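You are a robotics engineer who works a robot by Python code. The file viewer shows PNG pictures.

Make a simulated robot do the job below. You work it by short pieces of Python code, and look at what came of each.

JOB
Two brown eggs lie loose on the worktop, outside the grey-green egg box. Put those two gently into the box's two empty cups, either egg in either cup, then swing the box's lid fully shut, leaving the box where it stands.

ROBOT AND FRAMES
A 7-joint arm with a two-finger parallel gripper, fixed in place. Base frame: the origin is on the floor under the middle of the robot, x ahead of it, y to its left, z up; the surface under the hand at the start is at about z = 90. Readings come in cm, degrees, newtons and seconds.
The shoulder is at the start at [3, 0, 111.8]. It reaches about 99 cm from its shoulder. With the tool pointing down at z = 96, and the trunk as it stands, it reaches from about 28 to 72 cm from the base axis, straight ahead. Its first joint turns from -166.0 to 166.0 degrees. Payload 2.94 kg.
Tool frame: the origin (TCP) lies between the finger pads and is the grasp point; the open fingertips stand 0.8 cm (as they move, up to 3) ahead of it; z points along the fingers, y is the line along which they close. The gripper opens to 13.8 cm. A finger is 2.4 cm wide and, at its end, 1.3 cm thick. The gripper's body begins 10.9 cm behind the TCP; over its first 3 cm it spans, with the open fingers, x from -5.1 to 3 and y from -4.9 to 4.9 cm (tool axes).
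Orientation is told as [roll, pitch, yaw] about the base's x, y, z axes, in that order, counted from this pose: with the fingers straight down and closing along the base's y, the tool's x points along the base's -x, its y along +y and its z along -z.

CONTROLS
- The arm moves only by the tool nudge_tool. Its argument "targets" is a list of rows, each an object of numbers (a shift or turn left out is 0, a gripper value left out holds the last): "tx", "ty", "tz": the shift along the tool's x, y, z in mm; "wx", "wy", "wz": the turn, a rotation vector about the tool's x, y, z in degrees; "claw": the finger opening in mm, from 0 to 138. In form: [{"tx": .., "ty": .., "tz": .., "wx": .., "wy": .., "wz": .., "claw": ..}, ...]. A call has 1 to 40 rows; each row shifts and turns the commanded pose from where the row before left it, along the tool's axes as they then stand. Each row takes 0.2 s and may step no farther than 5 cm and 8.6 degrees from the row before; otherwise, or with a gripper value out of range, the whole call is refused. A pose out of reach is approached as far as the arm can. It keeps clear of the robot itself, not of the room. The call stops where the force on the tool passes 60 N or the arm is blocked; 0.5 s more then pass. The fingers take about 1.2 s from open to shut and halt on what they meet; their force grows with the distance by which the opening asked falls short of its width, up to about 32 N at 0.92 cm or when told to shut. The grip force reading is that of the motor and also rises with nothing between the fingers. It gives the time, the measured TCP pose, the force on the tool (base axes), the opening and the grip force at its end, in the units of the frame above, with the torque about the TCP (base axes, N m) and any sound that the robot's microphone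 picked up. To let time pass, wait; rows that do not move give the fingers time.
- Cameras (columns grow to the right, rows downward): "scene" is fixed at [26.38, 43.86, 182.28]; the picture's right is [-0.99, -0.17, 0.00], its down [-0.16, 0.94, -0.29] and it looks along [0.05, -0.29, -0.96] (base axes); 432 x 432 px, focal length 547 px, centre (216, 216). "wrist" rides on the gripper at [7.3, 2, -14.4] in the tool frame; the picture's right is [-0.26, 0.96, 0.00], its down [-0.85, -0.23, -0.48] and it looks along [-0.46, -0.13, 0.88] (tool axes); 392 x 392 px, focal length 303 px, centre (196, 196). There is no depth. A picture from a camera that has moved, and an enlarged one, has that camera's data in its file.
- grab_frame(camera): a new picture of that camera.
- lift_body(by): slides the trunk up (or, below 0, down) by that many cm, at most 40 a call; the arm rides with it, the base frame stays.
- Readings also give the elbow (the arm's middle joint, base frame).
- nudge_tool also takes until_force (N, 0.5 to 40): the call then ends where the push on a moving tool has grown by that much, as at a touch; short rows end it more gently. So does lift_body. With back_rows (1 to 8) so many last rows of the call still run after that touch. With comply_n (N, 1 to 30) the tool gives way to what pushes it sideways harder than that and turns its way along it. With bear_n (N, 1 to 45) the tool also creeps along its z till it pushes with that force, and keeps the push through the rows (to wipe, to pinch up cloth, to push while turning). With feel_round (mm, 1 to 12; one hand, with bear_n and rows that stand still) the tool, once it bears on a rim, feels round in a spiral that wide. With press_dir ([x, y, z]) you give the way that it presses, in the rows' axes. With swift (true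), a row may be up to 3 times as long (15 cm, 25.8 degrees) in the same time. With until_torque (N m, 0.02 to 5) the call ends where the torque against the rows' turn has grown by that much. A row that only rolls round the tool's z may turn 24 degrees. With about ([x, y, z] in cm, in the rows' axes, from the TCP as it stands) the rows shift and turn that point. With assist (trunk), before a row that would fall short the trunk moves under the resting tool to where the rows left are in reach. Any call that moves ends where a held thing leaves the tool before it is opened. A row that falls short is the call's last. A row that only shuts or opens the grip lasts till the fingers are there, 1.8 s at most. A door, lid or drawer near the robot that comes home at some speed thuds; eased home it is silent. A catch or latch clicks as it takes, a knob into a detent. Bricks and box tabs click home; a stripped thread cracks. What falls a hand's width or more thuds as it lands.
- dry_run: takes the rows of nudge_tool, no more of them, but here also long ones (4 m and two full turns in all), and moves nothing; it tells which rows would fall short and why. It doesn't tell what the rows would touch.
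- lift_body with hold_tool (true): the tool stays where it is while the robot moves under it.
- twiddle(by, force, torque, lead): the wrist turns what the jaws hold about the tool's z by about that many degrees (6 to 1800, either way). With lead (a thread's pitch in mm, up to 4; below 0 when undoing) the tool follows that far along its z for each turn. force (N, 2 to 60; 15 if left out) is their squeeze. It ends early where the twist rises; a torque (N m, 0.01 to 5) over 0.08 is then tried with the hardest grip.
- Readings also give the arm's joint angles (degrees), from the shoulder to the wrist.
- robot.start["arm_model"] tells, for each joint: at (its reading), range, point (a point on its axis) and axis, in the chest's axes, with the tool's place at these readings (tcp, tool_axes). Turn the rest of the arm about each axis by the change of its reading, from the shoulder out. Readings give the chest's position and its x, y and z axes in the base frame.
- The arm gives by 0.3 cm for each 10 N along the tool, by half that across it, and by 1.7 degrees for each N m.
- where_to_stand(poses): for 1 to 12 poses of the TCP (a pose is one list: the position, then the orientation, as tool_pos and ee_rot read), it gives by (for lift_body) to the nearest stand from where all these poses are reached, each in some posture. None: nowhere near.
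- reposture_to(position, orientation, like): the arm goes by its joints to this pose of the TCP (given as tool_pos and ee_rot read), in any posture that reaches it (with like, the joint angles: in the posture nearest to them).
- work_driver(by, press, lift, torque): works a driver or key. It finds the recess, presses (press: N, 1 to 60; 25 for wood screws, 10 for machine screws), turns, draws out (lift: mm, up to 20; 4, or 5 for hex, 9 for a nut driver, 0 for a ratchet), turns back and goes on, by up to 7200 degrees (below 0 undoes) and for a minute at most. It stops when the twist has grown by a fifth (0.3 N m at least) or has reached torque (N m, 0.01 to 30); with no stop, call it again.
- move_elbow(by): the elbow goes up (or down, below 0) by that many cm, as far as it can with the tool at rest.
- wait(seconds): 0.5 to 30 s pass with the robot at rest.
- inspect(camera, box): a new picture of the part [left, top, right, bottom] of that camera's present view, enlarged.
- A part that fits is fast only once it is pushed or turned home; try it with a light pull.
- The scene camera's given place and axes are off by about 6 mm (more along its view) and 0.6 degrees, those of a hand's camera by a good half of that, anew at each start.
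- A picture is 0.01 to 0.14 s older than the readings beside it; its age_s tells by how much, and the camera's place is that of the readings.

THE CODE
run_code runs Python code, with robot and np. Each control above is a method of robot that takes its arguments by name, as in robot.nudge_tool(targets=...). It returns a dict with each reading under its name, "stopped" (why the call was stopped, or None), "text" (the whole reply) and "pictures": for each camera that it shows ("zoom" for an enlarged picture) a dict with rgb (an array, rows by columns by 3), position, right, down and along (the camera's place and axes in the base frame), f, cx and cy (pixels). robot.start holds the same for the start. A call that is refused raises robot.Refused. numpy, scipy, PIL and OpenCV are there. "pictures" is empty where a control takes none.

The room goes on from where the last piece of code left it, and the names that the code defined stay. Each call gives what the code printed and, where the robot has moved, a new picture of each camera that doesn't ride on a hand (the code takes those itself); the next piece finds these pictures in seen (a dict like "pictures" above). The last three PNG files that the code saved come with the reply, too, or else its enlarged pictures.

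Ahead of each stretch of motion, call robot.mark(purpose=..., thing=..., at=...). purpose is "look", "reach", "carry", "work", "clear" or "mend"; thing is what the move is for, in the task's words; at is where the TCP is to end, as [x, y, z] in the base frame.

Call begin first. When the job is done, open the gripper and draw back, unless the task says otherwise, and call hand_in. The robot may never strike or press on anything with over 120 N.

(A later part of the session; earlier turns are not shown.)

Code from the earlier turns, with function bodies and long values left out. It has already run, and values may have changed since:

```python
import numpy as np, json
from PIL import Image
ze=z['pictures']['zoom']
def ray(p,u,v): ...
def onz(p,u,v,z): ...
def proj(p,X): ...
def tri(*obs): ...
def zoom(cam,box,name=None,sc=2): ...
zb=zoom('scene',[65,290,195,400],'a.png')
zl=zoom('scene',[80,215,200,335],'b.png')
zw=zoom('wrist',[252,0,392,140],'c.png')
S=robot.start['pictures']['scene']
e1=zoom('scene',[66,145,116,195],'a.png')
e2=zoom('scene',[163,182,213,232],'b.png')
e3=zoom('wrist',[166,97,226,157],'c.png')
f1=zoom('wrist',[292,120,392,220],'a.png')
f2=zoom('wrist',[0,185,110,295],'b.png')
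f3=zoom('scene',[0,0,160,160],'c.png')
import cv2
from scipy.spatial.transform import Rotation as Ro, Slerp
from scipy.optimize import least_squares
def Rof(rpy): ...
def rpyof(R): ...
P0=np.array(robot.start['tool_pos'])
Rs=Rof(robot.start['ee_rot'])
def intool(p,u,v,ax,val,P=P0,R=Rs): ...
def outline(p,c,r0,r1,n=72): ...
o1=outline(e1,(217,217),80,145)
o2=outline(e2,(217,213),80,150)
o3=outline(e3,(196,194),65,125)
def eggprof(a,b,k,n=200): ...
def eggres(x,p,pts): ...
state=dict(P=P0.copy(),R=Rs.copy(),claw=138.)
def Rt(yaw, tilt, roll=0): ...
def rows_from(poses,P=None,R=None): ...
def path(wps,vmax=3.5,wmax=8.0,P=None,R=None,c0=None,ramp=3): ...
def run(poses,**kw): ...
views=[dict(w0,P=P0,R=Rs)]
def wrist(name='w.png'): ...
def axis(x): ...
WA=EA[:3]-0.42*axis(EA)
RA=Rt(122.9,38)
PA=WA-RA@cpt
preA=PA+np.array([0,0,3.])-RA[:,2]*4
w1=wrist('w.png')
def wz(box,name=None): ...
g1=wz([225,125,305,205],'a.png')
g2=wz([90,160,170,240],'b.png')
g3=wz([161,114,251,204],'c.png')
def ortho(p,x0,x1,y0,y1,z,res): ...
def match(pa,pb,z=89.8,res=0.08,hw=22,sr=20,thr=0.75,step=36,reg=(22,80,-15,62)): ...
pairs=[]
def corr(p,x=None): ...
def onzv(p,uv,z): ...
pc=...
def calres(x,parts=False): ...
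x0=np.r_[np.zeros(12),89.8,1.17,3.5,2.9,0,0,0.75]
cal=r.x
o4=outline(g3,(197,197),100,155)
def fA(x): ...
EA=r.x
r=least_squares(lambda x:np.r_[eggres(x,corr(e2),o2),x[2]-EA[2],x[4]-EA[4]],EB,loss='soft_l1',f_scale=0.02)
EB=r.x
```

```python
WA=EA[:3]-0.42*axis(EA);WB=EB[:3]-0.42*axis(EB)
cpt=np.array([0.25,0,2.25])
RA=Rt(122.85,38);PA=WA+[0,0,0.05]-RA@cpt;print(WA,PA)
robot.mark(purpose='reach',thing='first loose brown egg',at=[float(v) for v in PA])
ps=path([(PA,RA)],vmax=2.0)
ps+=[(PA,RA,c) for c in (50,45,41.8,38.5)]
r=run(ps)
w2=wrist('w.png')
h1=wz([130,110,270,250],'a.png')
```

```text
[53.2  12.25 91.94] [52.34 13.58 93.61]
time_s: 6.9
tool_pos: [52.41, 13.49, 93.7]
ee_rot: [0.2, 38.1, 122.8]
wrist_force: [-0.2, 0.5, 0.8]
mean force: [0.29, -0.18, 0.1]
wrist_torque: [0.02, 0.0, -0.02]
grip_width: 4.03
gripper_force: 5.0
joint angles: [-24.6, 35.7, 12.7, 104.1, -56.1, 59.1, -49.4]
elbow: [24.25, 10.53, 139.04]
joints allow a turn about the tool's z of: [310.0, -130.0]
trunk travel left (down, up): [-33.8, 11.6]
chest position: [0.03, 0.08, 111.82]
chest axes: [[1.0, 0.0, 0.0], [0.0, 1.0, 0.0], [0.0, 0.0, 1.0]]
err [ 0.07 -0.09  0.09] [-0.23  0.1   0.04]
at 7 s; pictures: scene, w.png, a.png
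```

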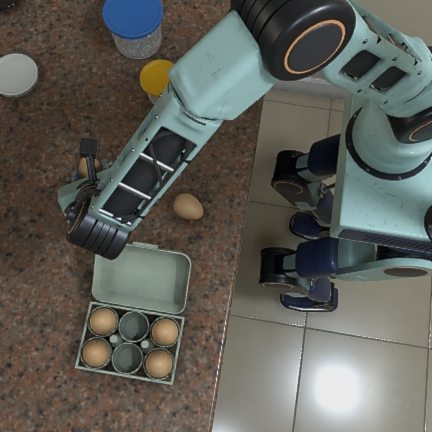

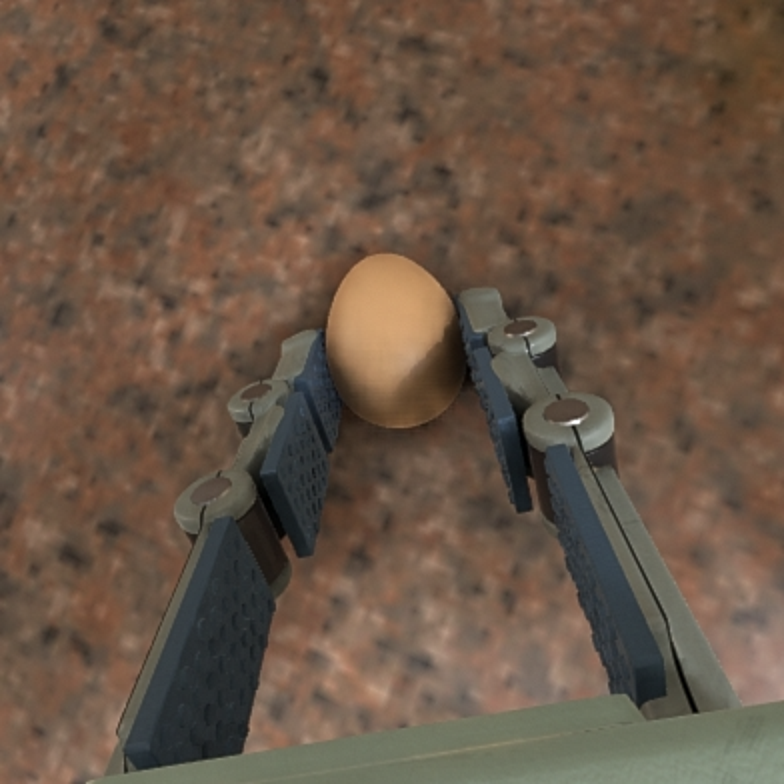

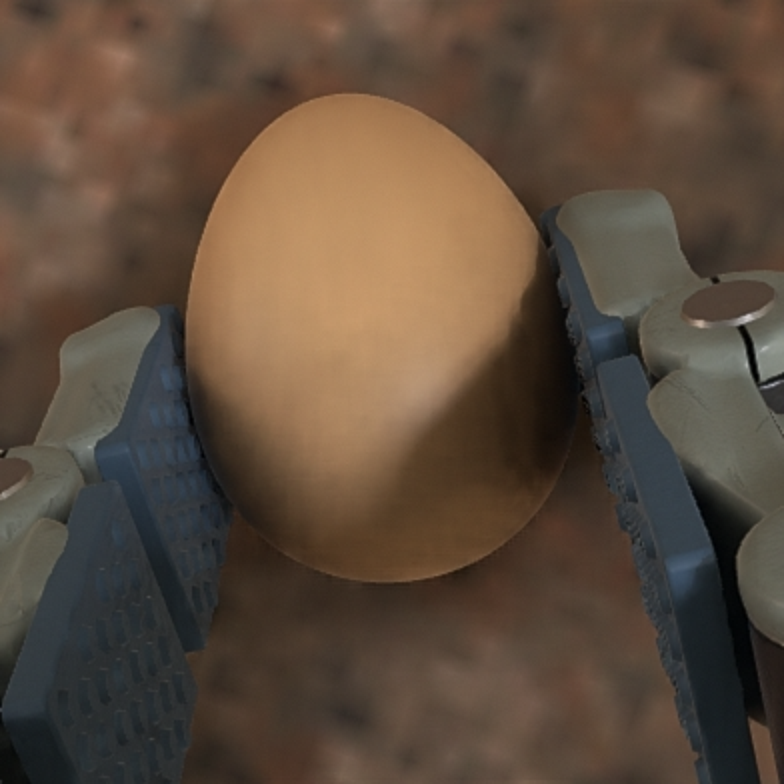

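```python
def inhand(p,c=(192,172),E=EA):
    o=outline(p,c,80,135)
    q=corr(p);P,R=p['P'],p['R']
    qt=dict(q,position=R.T@(q['position']-P),right=R.T@q['right'],down=R.T@q['down'],along=R.T@q['along'])
    f=lambda x:np.r_[eggres(np.r_[x,E[5:8]],qt,o),0.3*x[1]]
    r=least_squares(f,[0.5,0,2.5,0,0.8],loss='cauchy',f_scale=0.02)
    a=axis(r.x);print('in hand centre',r.x[:3],'axis',a,'alpha',np.degrees(np.arccos(a[2])),'widest',r.x[:3]-0.42*a,np.median(abs(r.fun)))
    return r.x[:3]-0.42*a,a
wh,ah=inhand(h1)
print('expected',state['Rm'].T@(WA-state['Pm']),state['Rm'].T@axis(EA))
for u,v in [(172,308),(127,447),(205,645)]: print(intool(corr(h1),u/2,v/2,1,-2.15,h1['P'],h1['R']))
czb=corr(zb)
for n,(u,v) in dict(c1=(169,143),c2=(796,248),c3=(715,696),c4=(66,584),cupA=(458,311),cupB=(416,520),k1=(255,276),k2=(664,346),k3=(208,484),k4=(623,557),e1=(253,276),e2=(665,348),e3=(207,485),e4=(625,558)).items():
    print(n,onz(czb,u/2,v/2,93.35))
for z in (94,95,96): print(z,'posts',onz(czb,323/2,390/2,z),onz(czb,529/2,427/2,z))
for z in (90,91): print(z,'cup floors',onz(czb,470/2,318/2,z),onz(czb,429/2,524/2,z))
zc=zoom('scene',[100,300,160,360],'a.png')
zd=zoom('scene',[100,335,160,395],'b.png')
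```

```text
in hand centre [0.32 0.09 2.53] axis [ 0.67 -0.01  0.74] alpha 42.38168843680152 widest [0.03 0.1  2.21] 0.004657818475920244
expected [ 0.07 -0.    2.29] [ 0.68 -0.    0.73]
[ 0.79 -2.15  3.44]
[ 0.92 -2.15 -0.25]
[-1.45 -2.15 -0.13]
c1 [47.73 34.75 93.35]
c2 [32.23 34.72 93.35]
c3 [32.23 45.2  93.35]
c4 [47.73 45.24 93.35]
cupA [39.97 37.53 93.35]
cupB [39.94 42.46 93.35]
k1 [44.96 37.53 93.35]
k2 [34.93 37.53 93.35]
k3 [44.96 42.46 93.35]
k4 [34.95 42.48 93.35]
e1 [45.   37.54 93.35]
e2 [34.9  37.57 93.35]
e3 [44.98 42.49 93.35]
e4 [34.9  42.5  93.35]
94 posts [42.64 39.91 94.  ] [37.65 39.95 94.  ]
95 posts [42.45 39.96 95.  ] [37.52 39.99 95.  ]
96 posts [42.26 40.   96.  ] [37.39 40.04 96.  ]
90 cup floors [40.16 37.41 90.  ] [40.12 42.45 90.  ]
91 cup floors [40.   37.48 91.  ] [39.97 42.46 91.  ]
at 7 s; pictures: a.png, b.png
```

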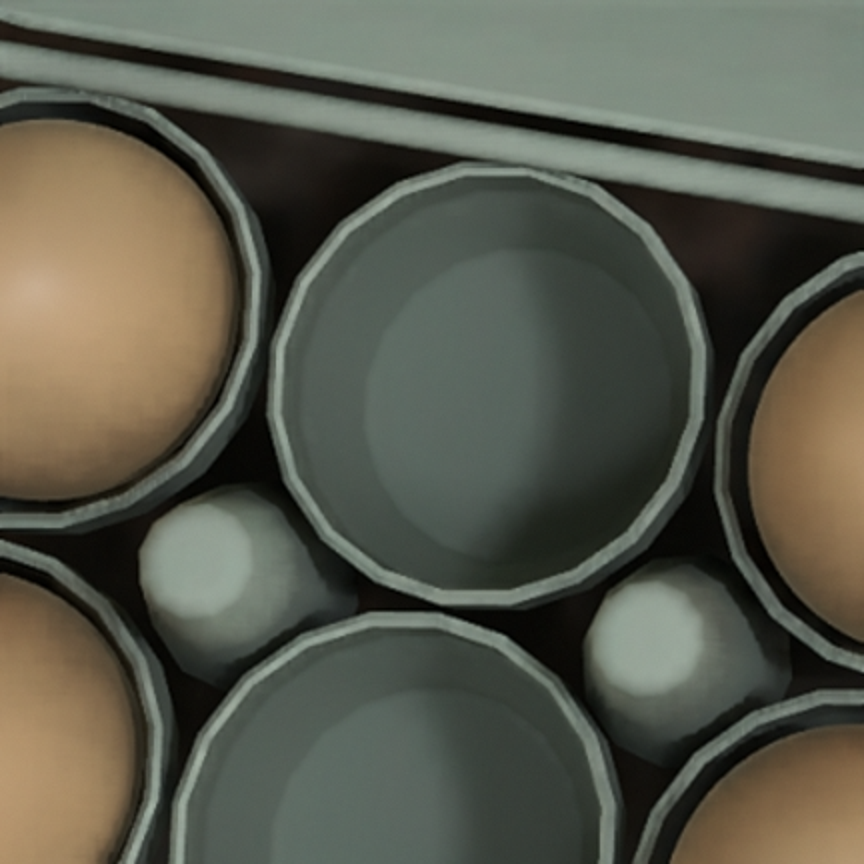

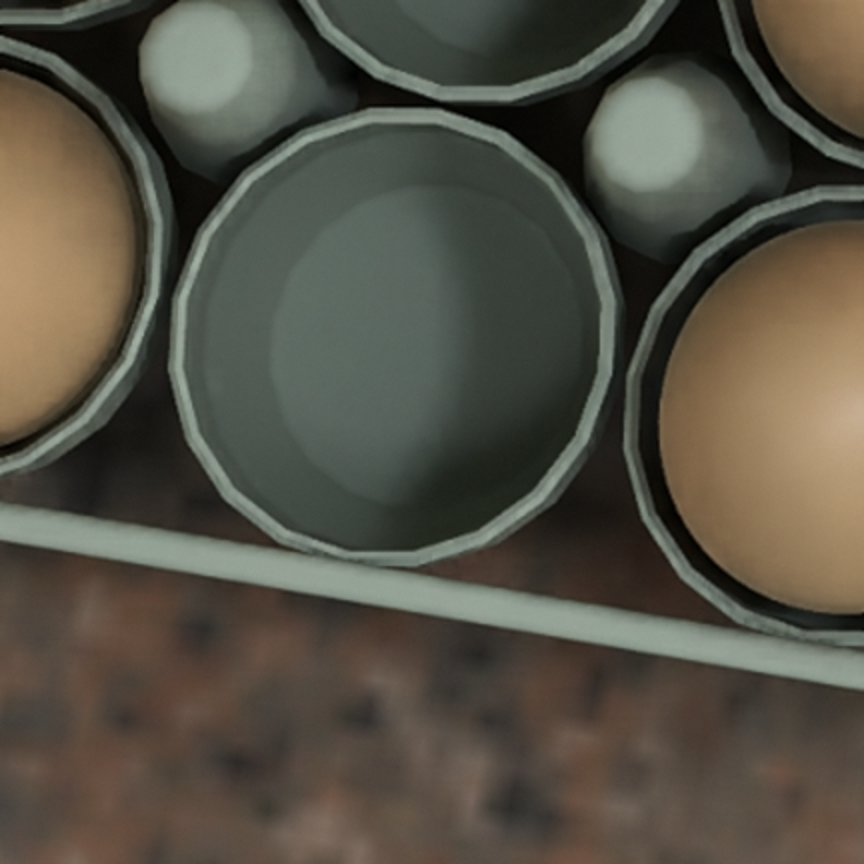

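```python
wh=np.array([0.05,0,2.25])
CA=np.array([39.97,37.52,0]);CB=np.array([39.96,42.47,0])
Rp=Rt(180,-37)
sl=Slerp([0,1],Ro.from_matrix([RA,Rp]));Rm=lambda t:sl(t).as_matrix()
def tcp(E,R): return (np.array(E,float)-R@wh,R)
wps=[tcp(WA+[0,0.2,5],Rm(0.08)),tcp([49.5,19.5,104],Rm(0.5)),tcp([42,33.5,104],Rm(0.92)),tcp(CA+[0,0,99],Rp)]
ps=path(wps,vmax=3.0,wmax=7)
print(len(ps),robot.dry_run(targets=rows_from(ps+[tcp(CA+[0,0,94.5],Rp)]))['text'])
print('bowl',[onz(corr(views[0]),u/2,v/2,99) for u,v in((580,480),(610,410),(670,375))])
d=robot.dry_run(targets=rows_from(ps+[tcp(CA+[0,0,94.5],Rp)]))['text']
if d.startswith('every row'):
    robot.mark(purpose='carry',thing='first brown egg to an empty cup',at=[float(v) for v in tcp(CA+[0,0,94.75],Rp)[0]])
    r=run(ps)
    w3=wrist('w.png')
    h2=wz([130,110,270,250],'a.png')
    wh2,ah2=inhand(h2)
    s3=zoom('scene',[55,270,195,410],'b.png')
```

```text
18 every row is in reach
bowl [array([74.38, 23.02, 99.  ]), array([68.09, 26.13, 99.  ]), array([66.12, 30.9 , 99.  ])]
time_s: 11.1
tool_pos: [41.27, 37.56, 100.78]
ee_rot: [-0.2, -37.0, 179.9]
wrist_force: [0.2, -0.4, 0.2]
wrist_torque: [0.0, -0.03, 0.0]
grip_width: 4.03
gripper_force: 4.6
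joint angles: [-18.0, 61.0, 41.2, 50.7, -8.0, 102.6, -130.2]
elbow: [33.5, 12.18, 126.9]
joints allow a turn about the tool's z of: [330.0, -50.0]
trunk travel left (down, up): [-33.8, 11.6]
chest position: [0.03, 0.08, 111.82]
chest axes: [[1.0, 0.0, 0.0], [0.0, 1.0, 0.0], [0.0, 0.0, 1.0]]
err [-0.01  0.04 -0.05] [0.26 0.   0.08]
in hand centre [ 1.74  0.53 -0.45] axis [-0.28 -0.22  0.94] alpha 20.50284466400948 widest [ 1.86  0.62 -0.84] 0.03933243392558664
at 11 s; pictures: scene, w.png, a.png, b.png
```

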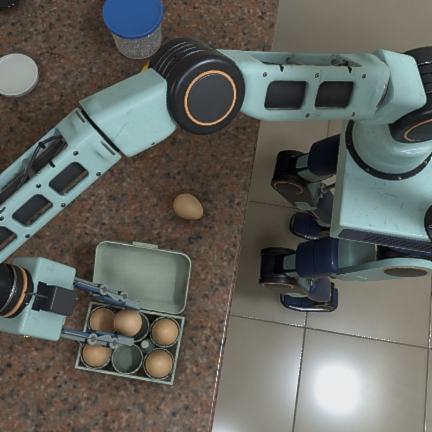

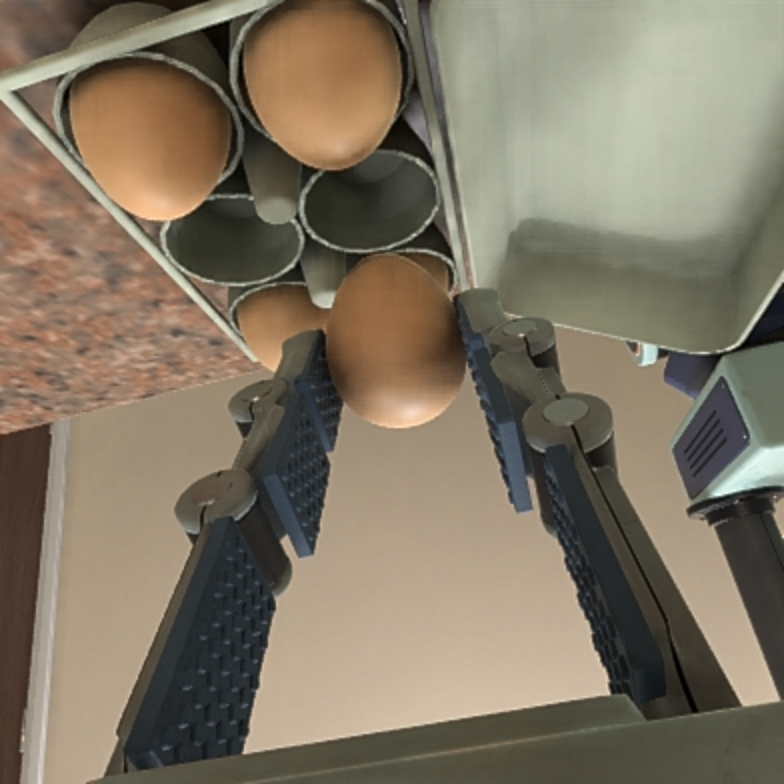

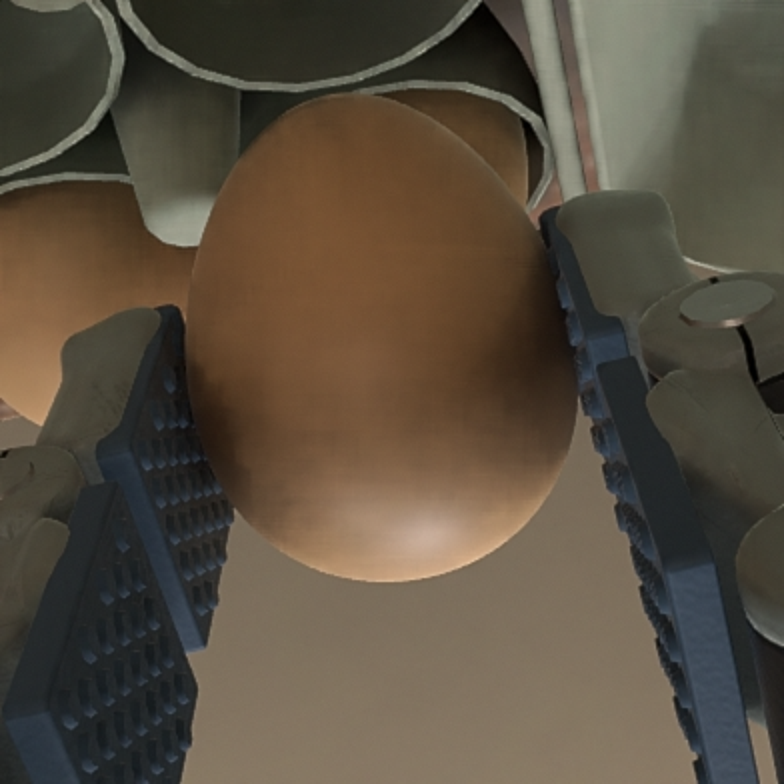

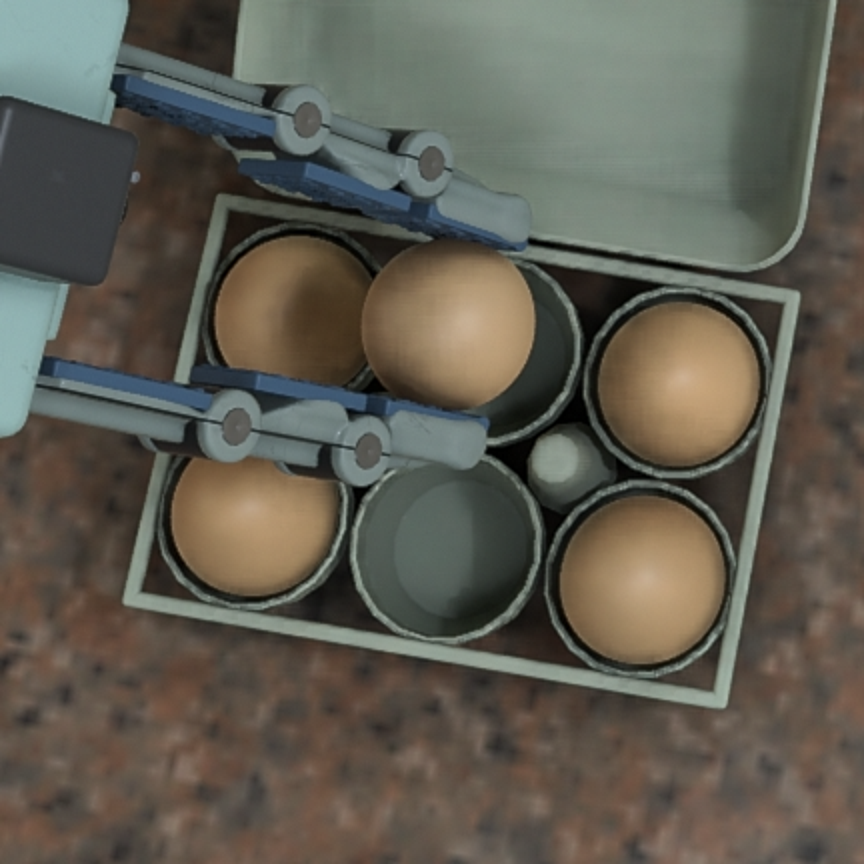

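```python
k1=wz([0,0,150,150],'a.png');k2=wz([110,0,260,150],'b.png');k3=wz([202,0,392,190],'c.png')
c3=corr(w3);cs3=corr(s3)
print('corner c4',tri((czb,66/2,584/2),(c3,-8/2,82/2)))
print('corner c4 inner',tri((czb,86/2,571/2),(c3,12/2,92/2)))
print('post1',tri((czb,323/2,390/2),(c3,276/2,210/2)))
print('post2',tri((czb,529/2,427/2),(c3,326/2,300/2)))
print('held egg',tri((cs3,449/2,323/2),(c3,396/2,345/2)), state['Pm']+state['Rm']@wh)
im=np.array(Image.fromarray(w3['rgb']).resize((1176,1176),Image.BICUBIC))
for cx in (34.96,39.96,44.96):
  for cy in (37.52,42.47):
    for a in np.linspace(0,6.28,40):
        q=proj(c3,[cx+2.4*np.cos(a),cy+2.4*np.sin(a),93.35])*3;cv2.circle(im,(int(q[0]),int(q[1])),1,(255,0,0),-1)
Image.fromarray(im[:700,:800]).save('a.png')
```

```text
corner c4 (array([47.72, 45.16, 93.14]), [0.1, 0.1])
corner c4 inner (array([47.35, 44.84, 93.2 ]), [0.04, 0.04])
post1 (array([42.53, 39.93, 94.56]), [0.01, 0.01])
post2 (array([37.57, 39.97, 94.62]), [0.01, 0.01])
held egg (array([40.19, 37.4 , 98.69]), [0.02, 0.02]) [39.96 37.57 98.95]
at 11 s; pictures: b.png, c.png, a.png
```

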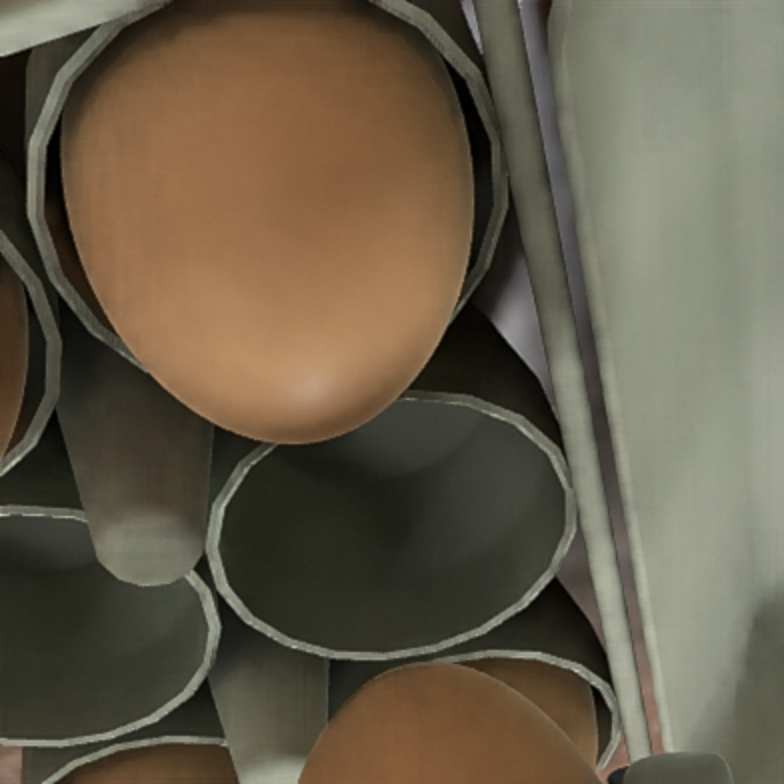

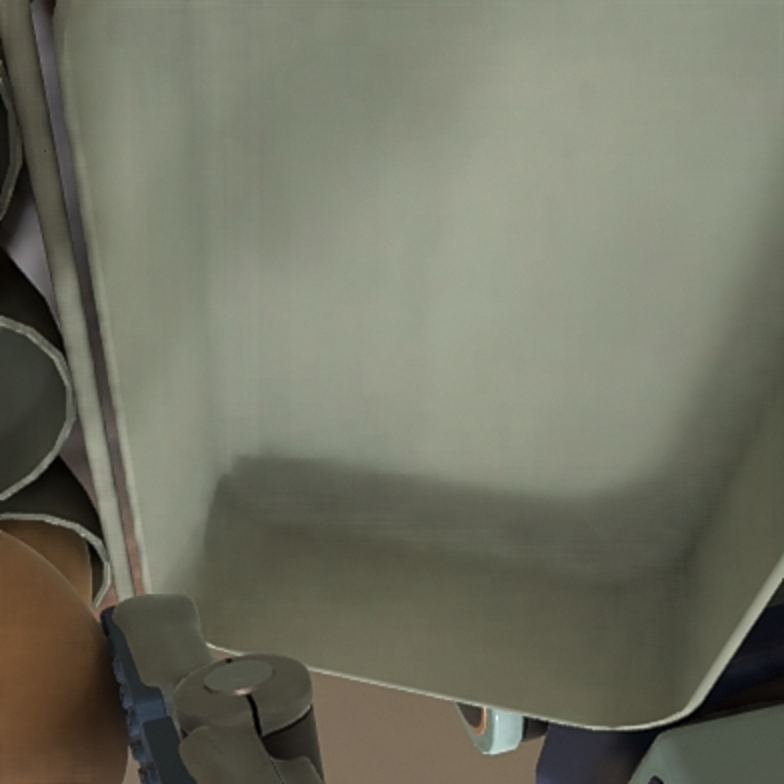

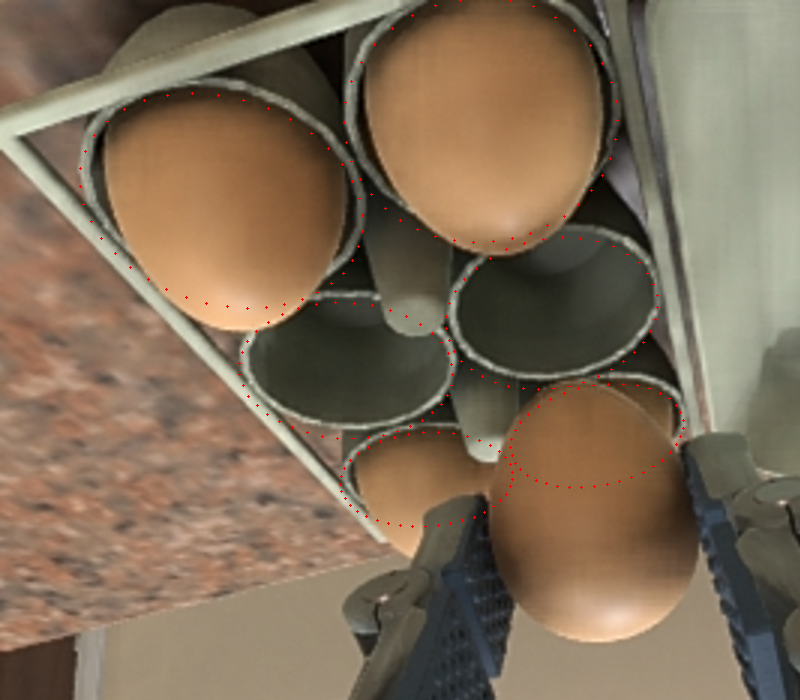

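```python
Rp2=Rt(180,-35)
tg=tcp([39.92,37.55,94.5],Rp2)
robot.mark(purpose='carry',thing='first brown egg to an empty cup',at=[float(v) for v in tg[0]])
r=run(path([tg],vmax=0.5,ramp=2),until_force=3)
w4=wrist('w.png')
h3=wz([120,100,280,260],'a.png')
s4=zoom('scene',[55,270,195,410],'b.png')
```

```text
time_s: 14.0
tool_pos: [41.16, 37.58, 96.56]
ee_rot: [-0.2, -35.4, 180.0]
wrist_force: [0.5, 1.1, 0.5]
wrist_torque: [-0.02, 0.01, 0.02]
grip_width: 4.03
gripper_force: 4.5
joint angles: [-17.4, 62.1, 40.3, 55.4, -9.5, 96.2, -131.3]
elbow: [33.78, 11.98, 126.35]
joints allow a turn about the tool's z of: [330.0, -50.0]
trunk travel left (down, up): [-33.8, 11.6]
chest position: [0.03, 0.08, 111.82]
chest axes: [[1.0, 0.0, 0.0], [0.0, 1.0, 0.0], [0.0, 0.0, 1.0]]
stopped in row 11: the force on the tool changed by as much as was asked; the commanded pose now lies on the row's line, as far along as the tool got
err [-0.01  0.03  0.19] [ 0.2 -0.4  0. ]
at 14 s; pictures: scene, w.png, a.png, b.png
```

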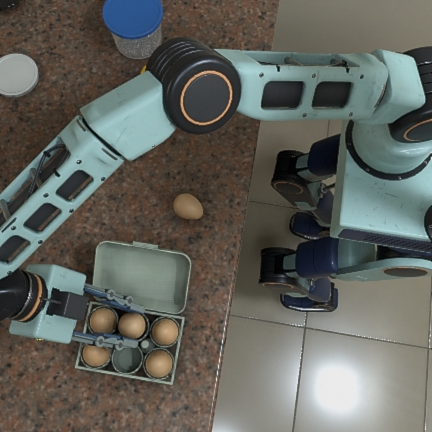

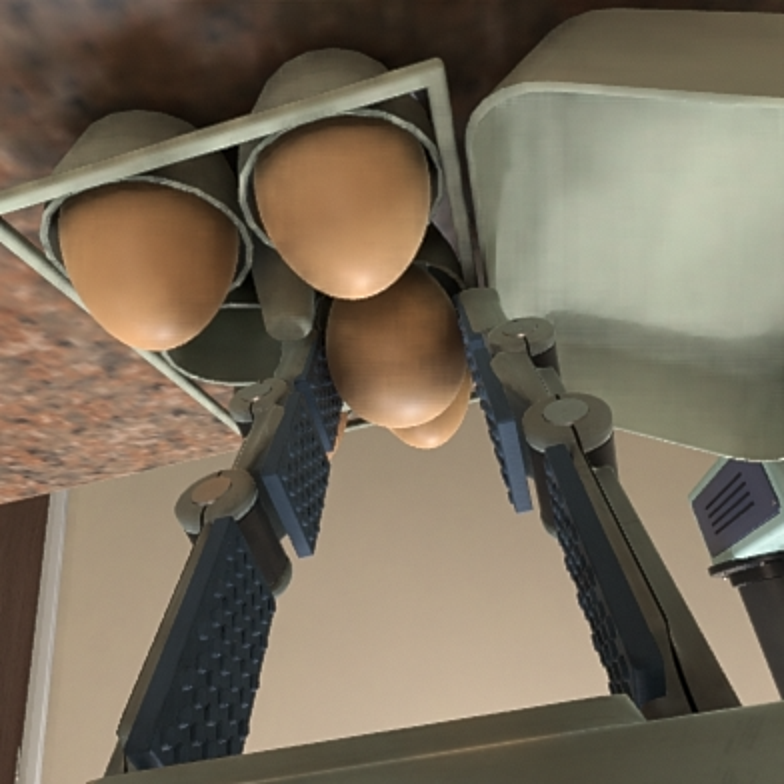

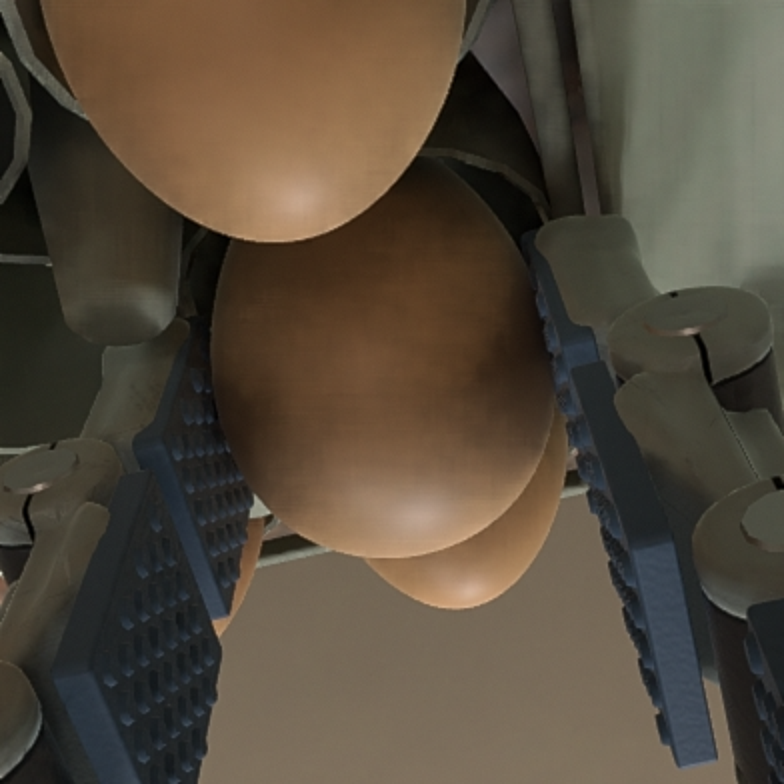

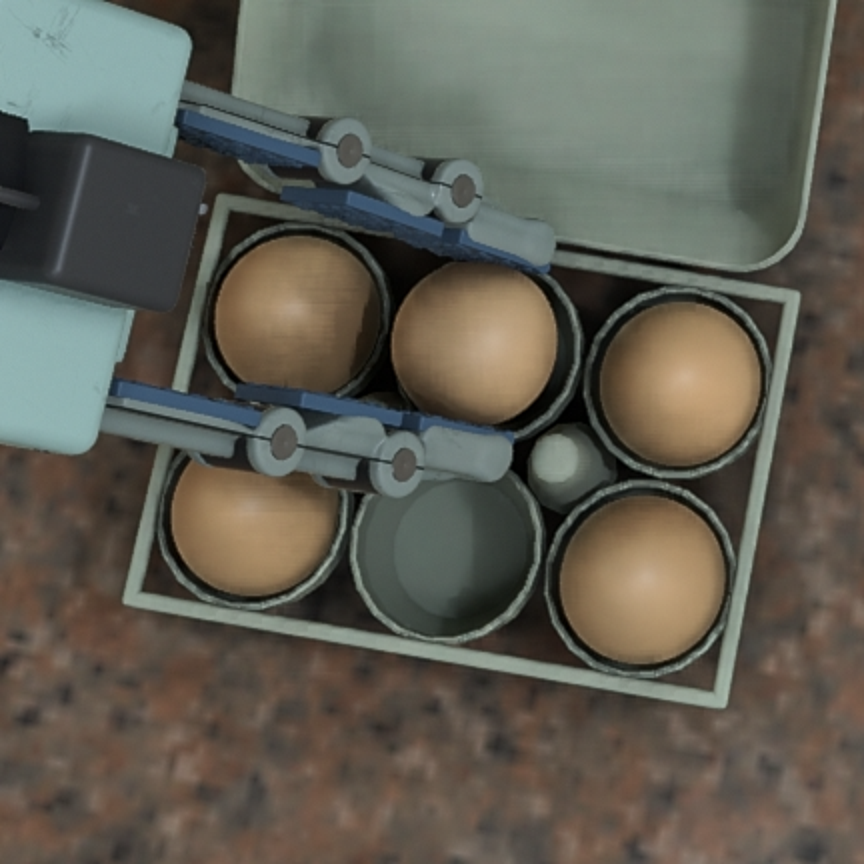

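```python
robot.mark(purpose='clear',thing='first brown egg',at=[float(v) for v in state['P']])
r=run([(state['P'],state['R'],c) for c in (41.7,45,48)])
w5=wrist('w.png')
s5=zoom('scene',[55,270,195,410],'b.png')
```

```text
time_s: 14.8
tool_pos: [41.29, 37.53, 96.66]
ee_rot: [-0.3, -35.4, 180.0]
wrist_force: [-0.4, 2.1, 0.9]
mean force: [0.11, 1.1, 1.12]
wrist_torque: [0.02, 0.05, 0.0]
grip_width: 4.8
gripper_force: 0.1
joint angles: [-17.3, 62.1, 40.4, 55.5, -9.5, 96.2, -131.3]
elbow: [33.85, 11.97, 126.14]
joints allow a turn about the tool's z of: [330.0, -50.0]
trunk travel left (down, up): [-33.8, 11.6]
chest position: [0.02, 0.08, 111.82]
chest axes: [[1.0, 0.0, 0.0001], [0.0, 1.0, 0.0], [-0.0001, 0.0, 1.0]]
err [ 0.13 -0.05  0.1 ] [ 0.1 -0.  -0. ]
at 15 s; pictures: scene, w.png, b.png
```

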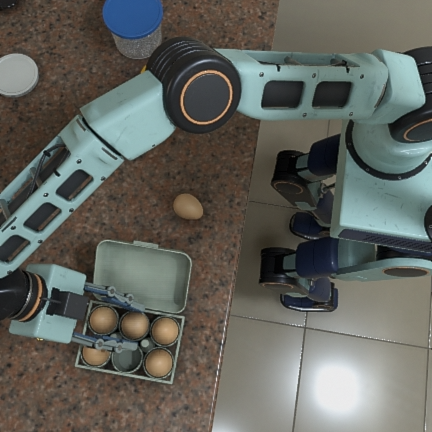

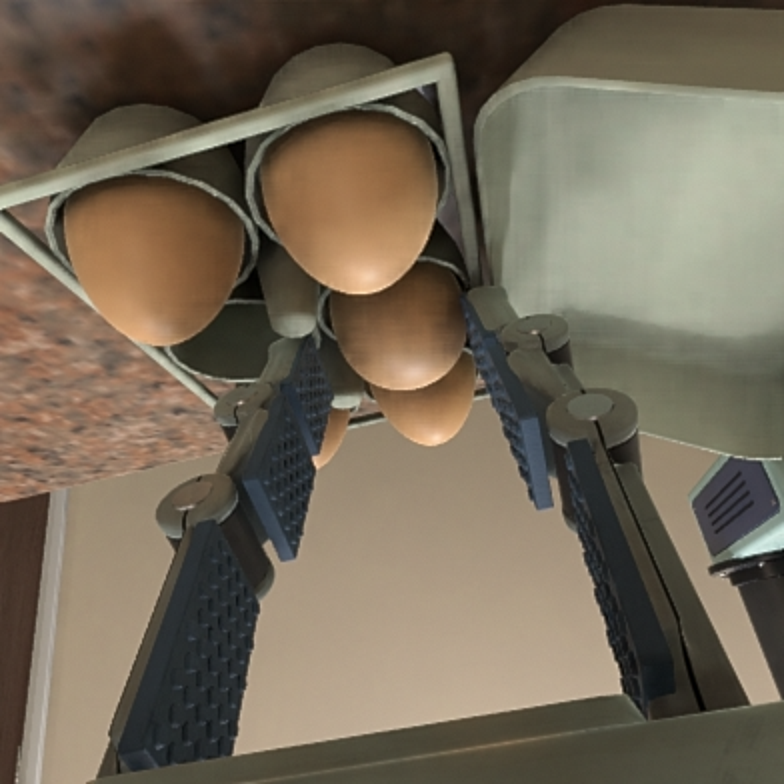

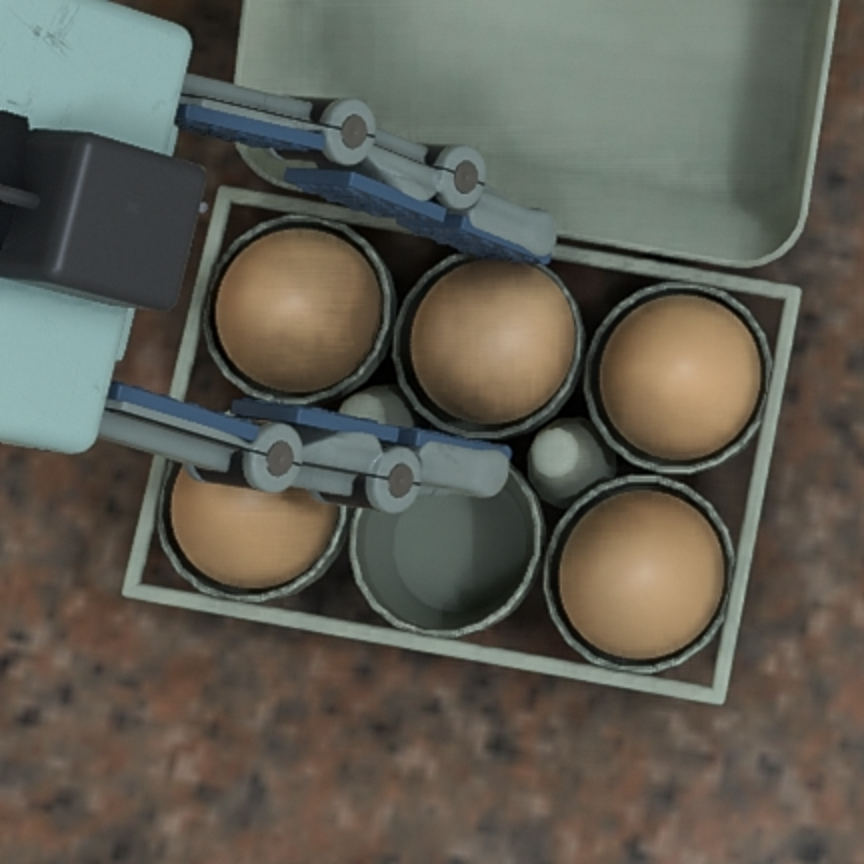

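```python
cptB=np.array([-0.1,0,2.4])
RB=Rt(160.07-0,-50)
print(RB[:,2],axis(EB))
PB=WB-RB@cptB
preB=PB+[0,0,3.0]-RB[:,2]*2.5
Pn=state['P'];Rn=state['R']
sl=Slerp([0,1],Ro.from_matrix([Rn,RB]));Rm=lambda t:sl(t).as_matrix()
up=Pn+[0.3,0.25,4.0]
ps=path([(up,Rn,48),(np.array([40.5,31.5,104.5]),Rm(0.3),54),(np.array([39.3,20.5,103.5]),Rm(0.8),58),(preB,RB,58)],vmax=2.8)
k=next(i for i,q in enumerate(ps) if q[0][2]>up[2])+1
d=robot.dry_run(targets=rows_from(ps+[(PB,RB)]))['text'];print(d,len(ps),k)
if d.startswith('every row'):
    robot.mark(purpose='reach',thing='second loose brown egg',at=[float(v) for v in PB])
    r=run(ps)
    w6=wrist('w.png')
    c=proj(corr(w6),EB[:3]);print(c)
    g6=wz([int(c[0])-50,int(c[1])-50,int(c[0])+50,int(c[1])+50],'a.png')
    s6=zoom('scene',[55,270,195,410],'b.png')
```

```text
[-0.72  0.26 -0.64] [-0.93  0.34 -0.16]
every row is in reach 14 3
time_s: 18.1
tool_pos: [39.15, 14.46, 98.16]
ee_rot: [-0.1, -49.6, 159.9]
wrist_force: [-0.4, -0.2, 0.1]
wrist_torque: [-0.01, 0.0, -0.01]
grip_width: 5.62
gripper_force: 0.1
joint angles: [18.3, 50.0, 39.7, 87.0, 0.8, 91.8, -139.2]
elbow: [31.71, -7.09, 133.06]
joints allow a turn about the tool's z of: [360.0, -80.0]
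trunk travel left (down, up): [-33.8, 11.6]
chest position: [0.03, 0.09, 111.82]
chest axes: [[1.0, 0.0, 0.0], [0.0, 1.0, -0.0002], [0.0, 0.0002, 1.0]]
err [ 0.09 -0.04  0.14] [0.23 0.4  0.11]
[191.97 125.59]
at 18 s; pictures: scene, w.png, a.png, b.png
```

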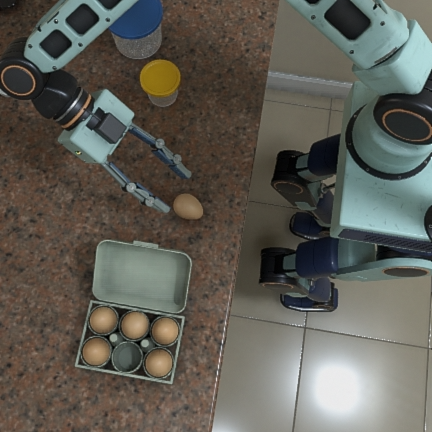

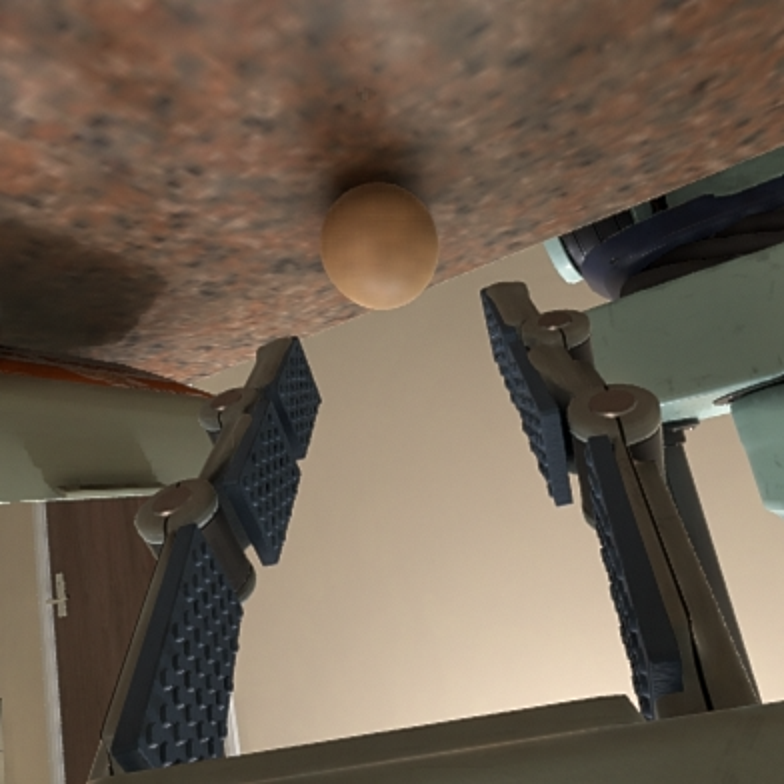

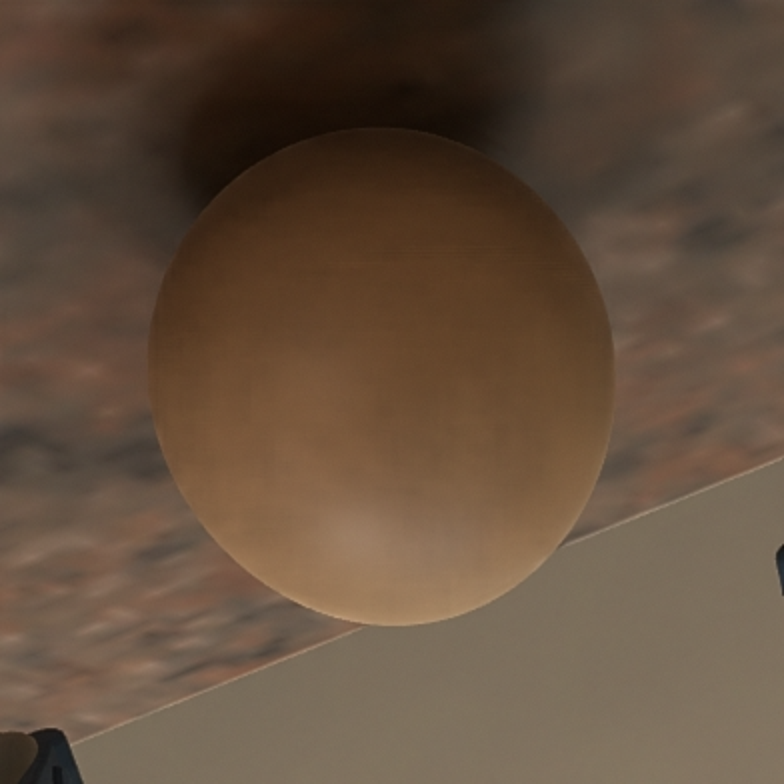

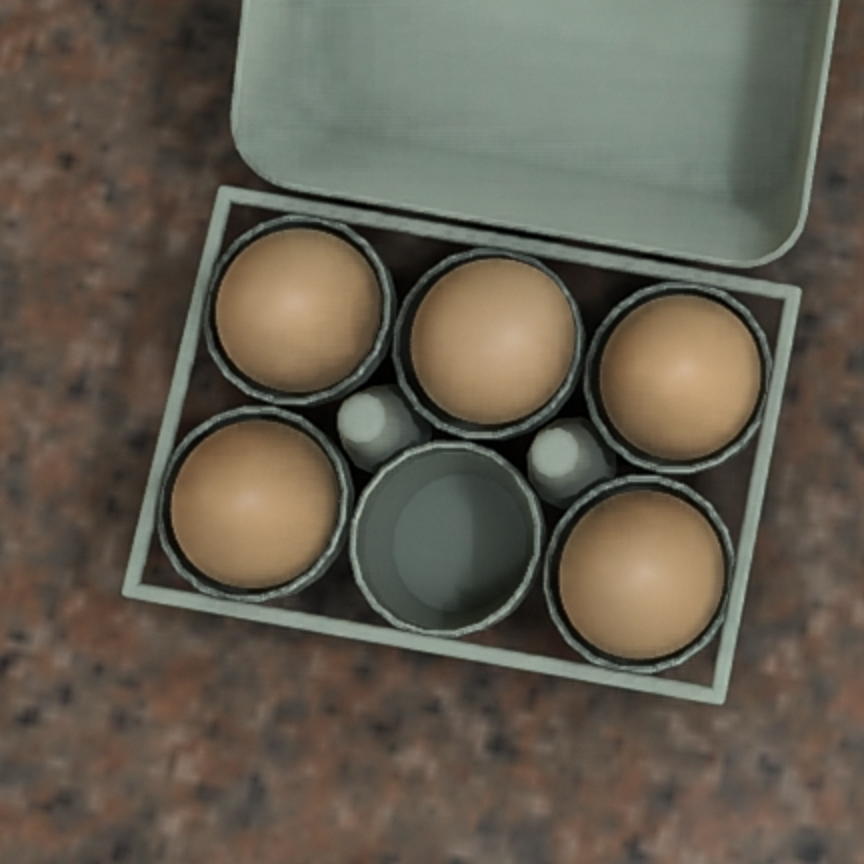

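```python
o6=outline(g6,(191,188),108,132)
def fB(x): return np.r_[eggres(x,corr(e2),o2),eggres(x,corr(g6),o6)]
r=least_squares(fB,EB,loss='cauchy',f_scale=0.02);print(r.x,np.degrees(r.x[3:5]),np.median(abs(r.fun)));EB2=r.x
print('widest',tri((corr(e2),417/2,412/2),(corr(g6),382/2,377/2)),EB2[:3]-0.42*axis(EB2),WB)
cs6=corr(s6)
for n,(u,v) in dict(c1=(220,186),c2=(802,287),c3=(724,704),c4=(122,596),cupA=(490,344),cupB=(446,538),eA=(493,341),e1=(299,310),e2=(681,377),e3=(254,503),e4=(642,574)).items():
    print(n,onz(cs6,u/2,v/2,93.15))
# height of the seated egg from the wrist view
c5=corr(w5)
for zc in (92.8,93.0,93.2,93.4,93.6):
    s,rr=eggprof(2.76,2.06,0.16);ph=np.linspace(0,6.28,40)
    X=np.array([[39.93+a*np.cos(t),37.28+a*np.sin(t),zc-0.42-b] for a,b in zip(rr[::4],s[::4]) for t in ph])
    print(zc,max(proj(c5,x)[1] for x in X)*2)
def eggpts(c,down):
    s,rr=eggprof(2.76,2.08,0.16,50);ph=np.linspace(0,6.28,50)
    sg=-1 if down else 1
    return np.array([[c[0]+a*np.cos(t),c[1]+a*np.sin(t),c[2]+sg*(0.42+b)] for a,b in zip(rr,s) for t in ph if sg*(0.42+b)>-0.3])
ring=lambda c,r,z:np.array([[c[0]+r*np.cos(t),c[1]+r*np.sin(t),z] for t in np.linspace(0,6.28,50)])
CB=np.array([40.03,42.28,0])
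obs=dict(eA=eggpts([39.93,37.28,93.25],True),oth=np.vstack([eggpts([x,y,92.9],False) for x in(35,45) for y in (37.3,42.3)]),
  post=np.vstack([ring([x,39.8],0.6+0.15*h,94.65-h) for x in(37.5,42.5) for h in(0,.5,1,1.5)]),
  rim=np.vstack([ring(CB,2.33,93.15),ring(CB,2.48,93.15)]+[np.array([[x,y,93.2] for x in np.arange(35,45,0.1)]) for y in (44.75,45.05)]))
def boxd(Q,lo,hi):
    d=np.maximum(np.array(lo)-Q,Q-np.array(hi));return np.linalg.norm(np.maximum(d,0),axis=1)+np.minimum(d.max(1),0)
def clear(E,R,c,op=0.12):
    P=E-R@c;out={}
    for k,X in obs.items():
        Q=(X-P)@R;Q[:,1]=abs(Q[:,1])
        out[k]=min(boxd(Q,[-1.2,2.02,-0.3],[1.2,3.35+op,3.05]).min(),boxd(Q,[-1.3,2.1,-2],[1.3,4.3+op,0.3]).min())
    return out
def eggclear(E,ax):
    Q=np.vstack(list(obs.values()))-E;s=Q@ax;rad=np.linalg.norm(Q-np.outer(s,ax),axis=1)
    ss,rr=eggprof(2.74,2.07,0.16,60)
    inside=np.interp(s-0.42,ss[::-1],rr[::-1],left=0,right=0)
    return (rad-inside).min()
aB=np.array([-np.sin(np.radians(31)),0,np.cos(np.radians(31))])
best=[]
for yw in (135,150,165,180,195,210,225):
  for tl in (15,23,31):
    for ro in (0,8,16,24):
      for dy in (0,0.25,0.5):
        R=Rt(yw,tl,ro);z=97.
        while z>93.2:
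            E=CB+[0,dy,z-0.1]
            if min(clear(E,R,cptB).values())<0.05 or eggclear(E,R@aB)<0.0: break
            z-=0.1
        best.append((round(z,1),yw,tl,ro,dy))
best.sort();print(best[:40]);print([b for b in best if b[1]==180 and b[3]==0])
l6=wz([0,150,130,280],'a.png')
```

```text
[35.08 15.97 91.92  2.78 -0.05  2.74  2.08  0.19] [159.3   -2.73] 0.012350931244903034
widest (array([35.44, 15.78, 91.87]), [0.11, 0.11]) [35.47 15.82 91.94] [35.47 15.8  91.94]
c1 [47.8  34.51 93.15]
c2 [32.24 34.57 93.15]
c3 [32.3  45.12 93.15]
c4 [47.85 45.05 93.15]
cupA [39.96 37.34 93.15]
cupB [40.05 42.3  93.15]
eA [39.9  37.26 93.15]
e1 [45.03 37.31 93.15]
e2 [34.91 37.35 93.15]
e3 [45.07 42.26 93.15]
e4 [34.95 42.35 93.15]
92.8 377.9099739440389
93.0 383.44958065746107
93.2 389.05341499717935
93.4 394.7139191224694
93.6 400.42926944551374
[(94.6, 165, 15, 8, 0.5), (94.6, 165, 23, 8, 0.5), (94.6, 180, 15, 8, 0.5), (94.7, 165, 23, 8, 0.25), (94.7, 165, 31, 8, 0.5), (94.7, 180, 23, 8, 0.5), (94.8, 165, 31, 8, 0.25), (94.8, 180, 15, 0, 0.5), (94.9, 135, 15, 16, 0.5), (94.9, 150, 15, 16, 0.25), (94.9, 150, 15, 16, 0.5), (94.9, 165, 15, 8, 0.25), (94.9, 165, 15, 16, 0.25), (94.9, 165, 15, 16, 0.5), (94.9, 180, 15, 16, 0.5), (94.9, 180, 23, 0, 0.5), (94.9, 180, 31, 8, 0.5), (94.9, 195, 15, 8, 0.5), (94.9, 195, 31, 8, 0.5), (94.9, 210, 15, 8, 0), (94.9, 210, 15, 8, 0.25), (94.9, 210, 15, 8, 0.5), (94.9, 210, 23, 8, 0), (94.9, 210, 23, 8, 0.25), (94.9, 210, 23, 8, 0.5), (94.9, 210, 31, 8, 0), (94.9, 210, 31, 8, 0.25), (94.9, 225, 15, 16, 0), (94.9, 225, 15, 16, 0.25), (94.9, 225, 23, 16, 0.25), (95.0, 135, 15, 8, 0.5), (95.0, 135, 15, 16, 0.25), (95.0, 135, 23, 8, 0.5), (95.0, 150, 15, 16, 0), (95.0, 150, 23, 16, 0.5), (95.0, 165, 15, 16, 0), (95.0, 165, 23, 8, 0), (95.0, 165,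 23, 16, 0.5), (95.0, 165, 31, 8, 0), (95.0, 180, 15, 16, 0)]
[(94.8, 180, 15, 0, 0.5), (94.9, 180, 23, 0, 0.5), (95.0, 180, 31, 0, 0.5), (95.4, 180, 15, 0, 0.25), (95.6, 180, 23, 0, 0.25), (95.7, 180, 31, 0, 0.25), (95.8, 180, 15, 0, 0), (95.9, 180, 23, 0, 0), (96.0, 180, 31, 0, 0)]
at 18 s; pictures: a.png
```

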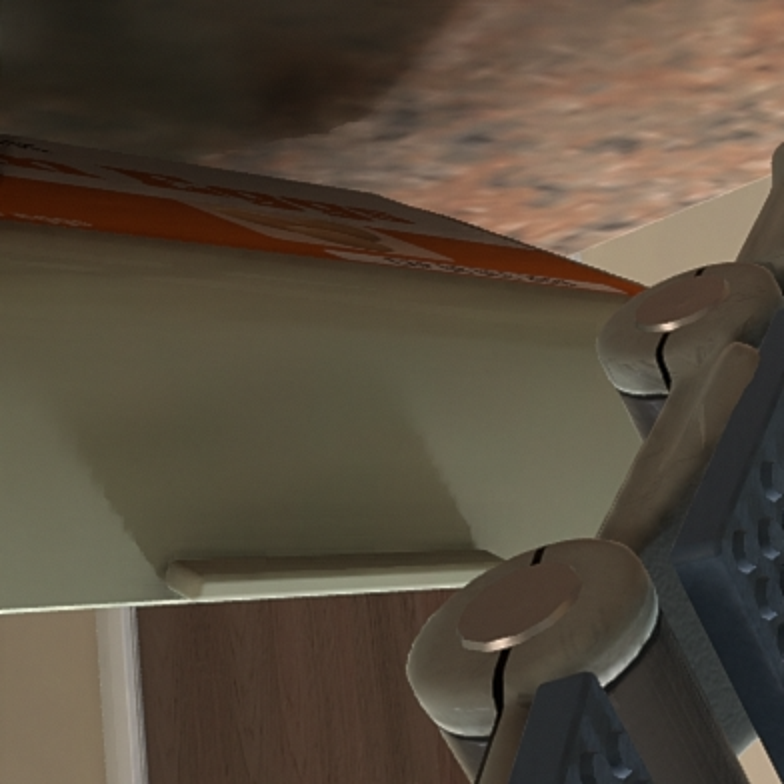

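```python
WB=np.array([35.46,15.8,91.92]);PB=WB-RB@cptB
robot.mark(purpose='reach',thing='second loose brown egg',at=[float(v) for v in PB])
state['P']=(state['P']+state['Pm'])/2;state['R']=state['Rm']
ps=path([(PB,RB)],vmax=1.8)
ps+=[(PB,RB,c) for c in (50,45,41.8,38.2)]
r=run(ps)
w7=wrist('w.png')
h7=wz([130,110,270,250],'a.png')
s7=zoom('scene',[140,160,220,240],'b.png')
whB,ahB=inhand(h7,E=EB)
print('expected',state['Rm'].T@(WB-state['Pm']),state['Rm'].T@axis(EB))
```

```text
time_s: 20.6
tool_pos: [37.25, 15.04, 93.48]
ee_rot: [0.5, -50.1, 160.2]
wrist_force: [0.1, 0.0, -0.3]
mean force: [-0.06, -0.01, -0.02]
wrist_torque: [-0.02, 0.0, 0.0]
grip_width: 3.99
gripper_force: 6.1
joint angles: [17.4, 53.3, 38.7, 91.1, -0.9, 85.6, -139.8]
elbow: [32.76, -7.17, 131.15]
joints allow a turn about the tool's z of: [360.0, -80.0]
trunk travel left (down, up): [-33.8, 11.6]
chest position: [0.03, 0.08, 111.82]
chest axes: [[1.0, 0.0, 0.0], [0.0, 1.0, 0.0], [0.0, 0.0, 1.0]]
err [ 0.   -0.11  0.09] [-0.6  -0.1  -0.08]
in hand centre [ 1.73  0.38 -0.2 ] axis [-0.01  0.    1.  ] alpha 0.8403750302543327 widest [ 1.74  0.38 -0.62] 0.08454418221394816
expected [-0.05 -0.13  2.49] [-0.51 -0.01  0.86]
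at 21 s; pictures: scene, w.png, a.png, b.png
```

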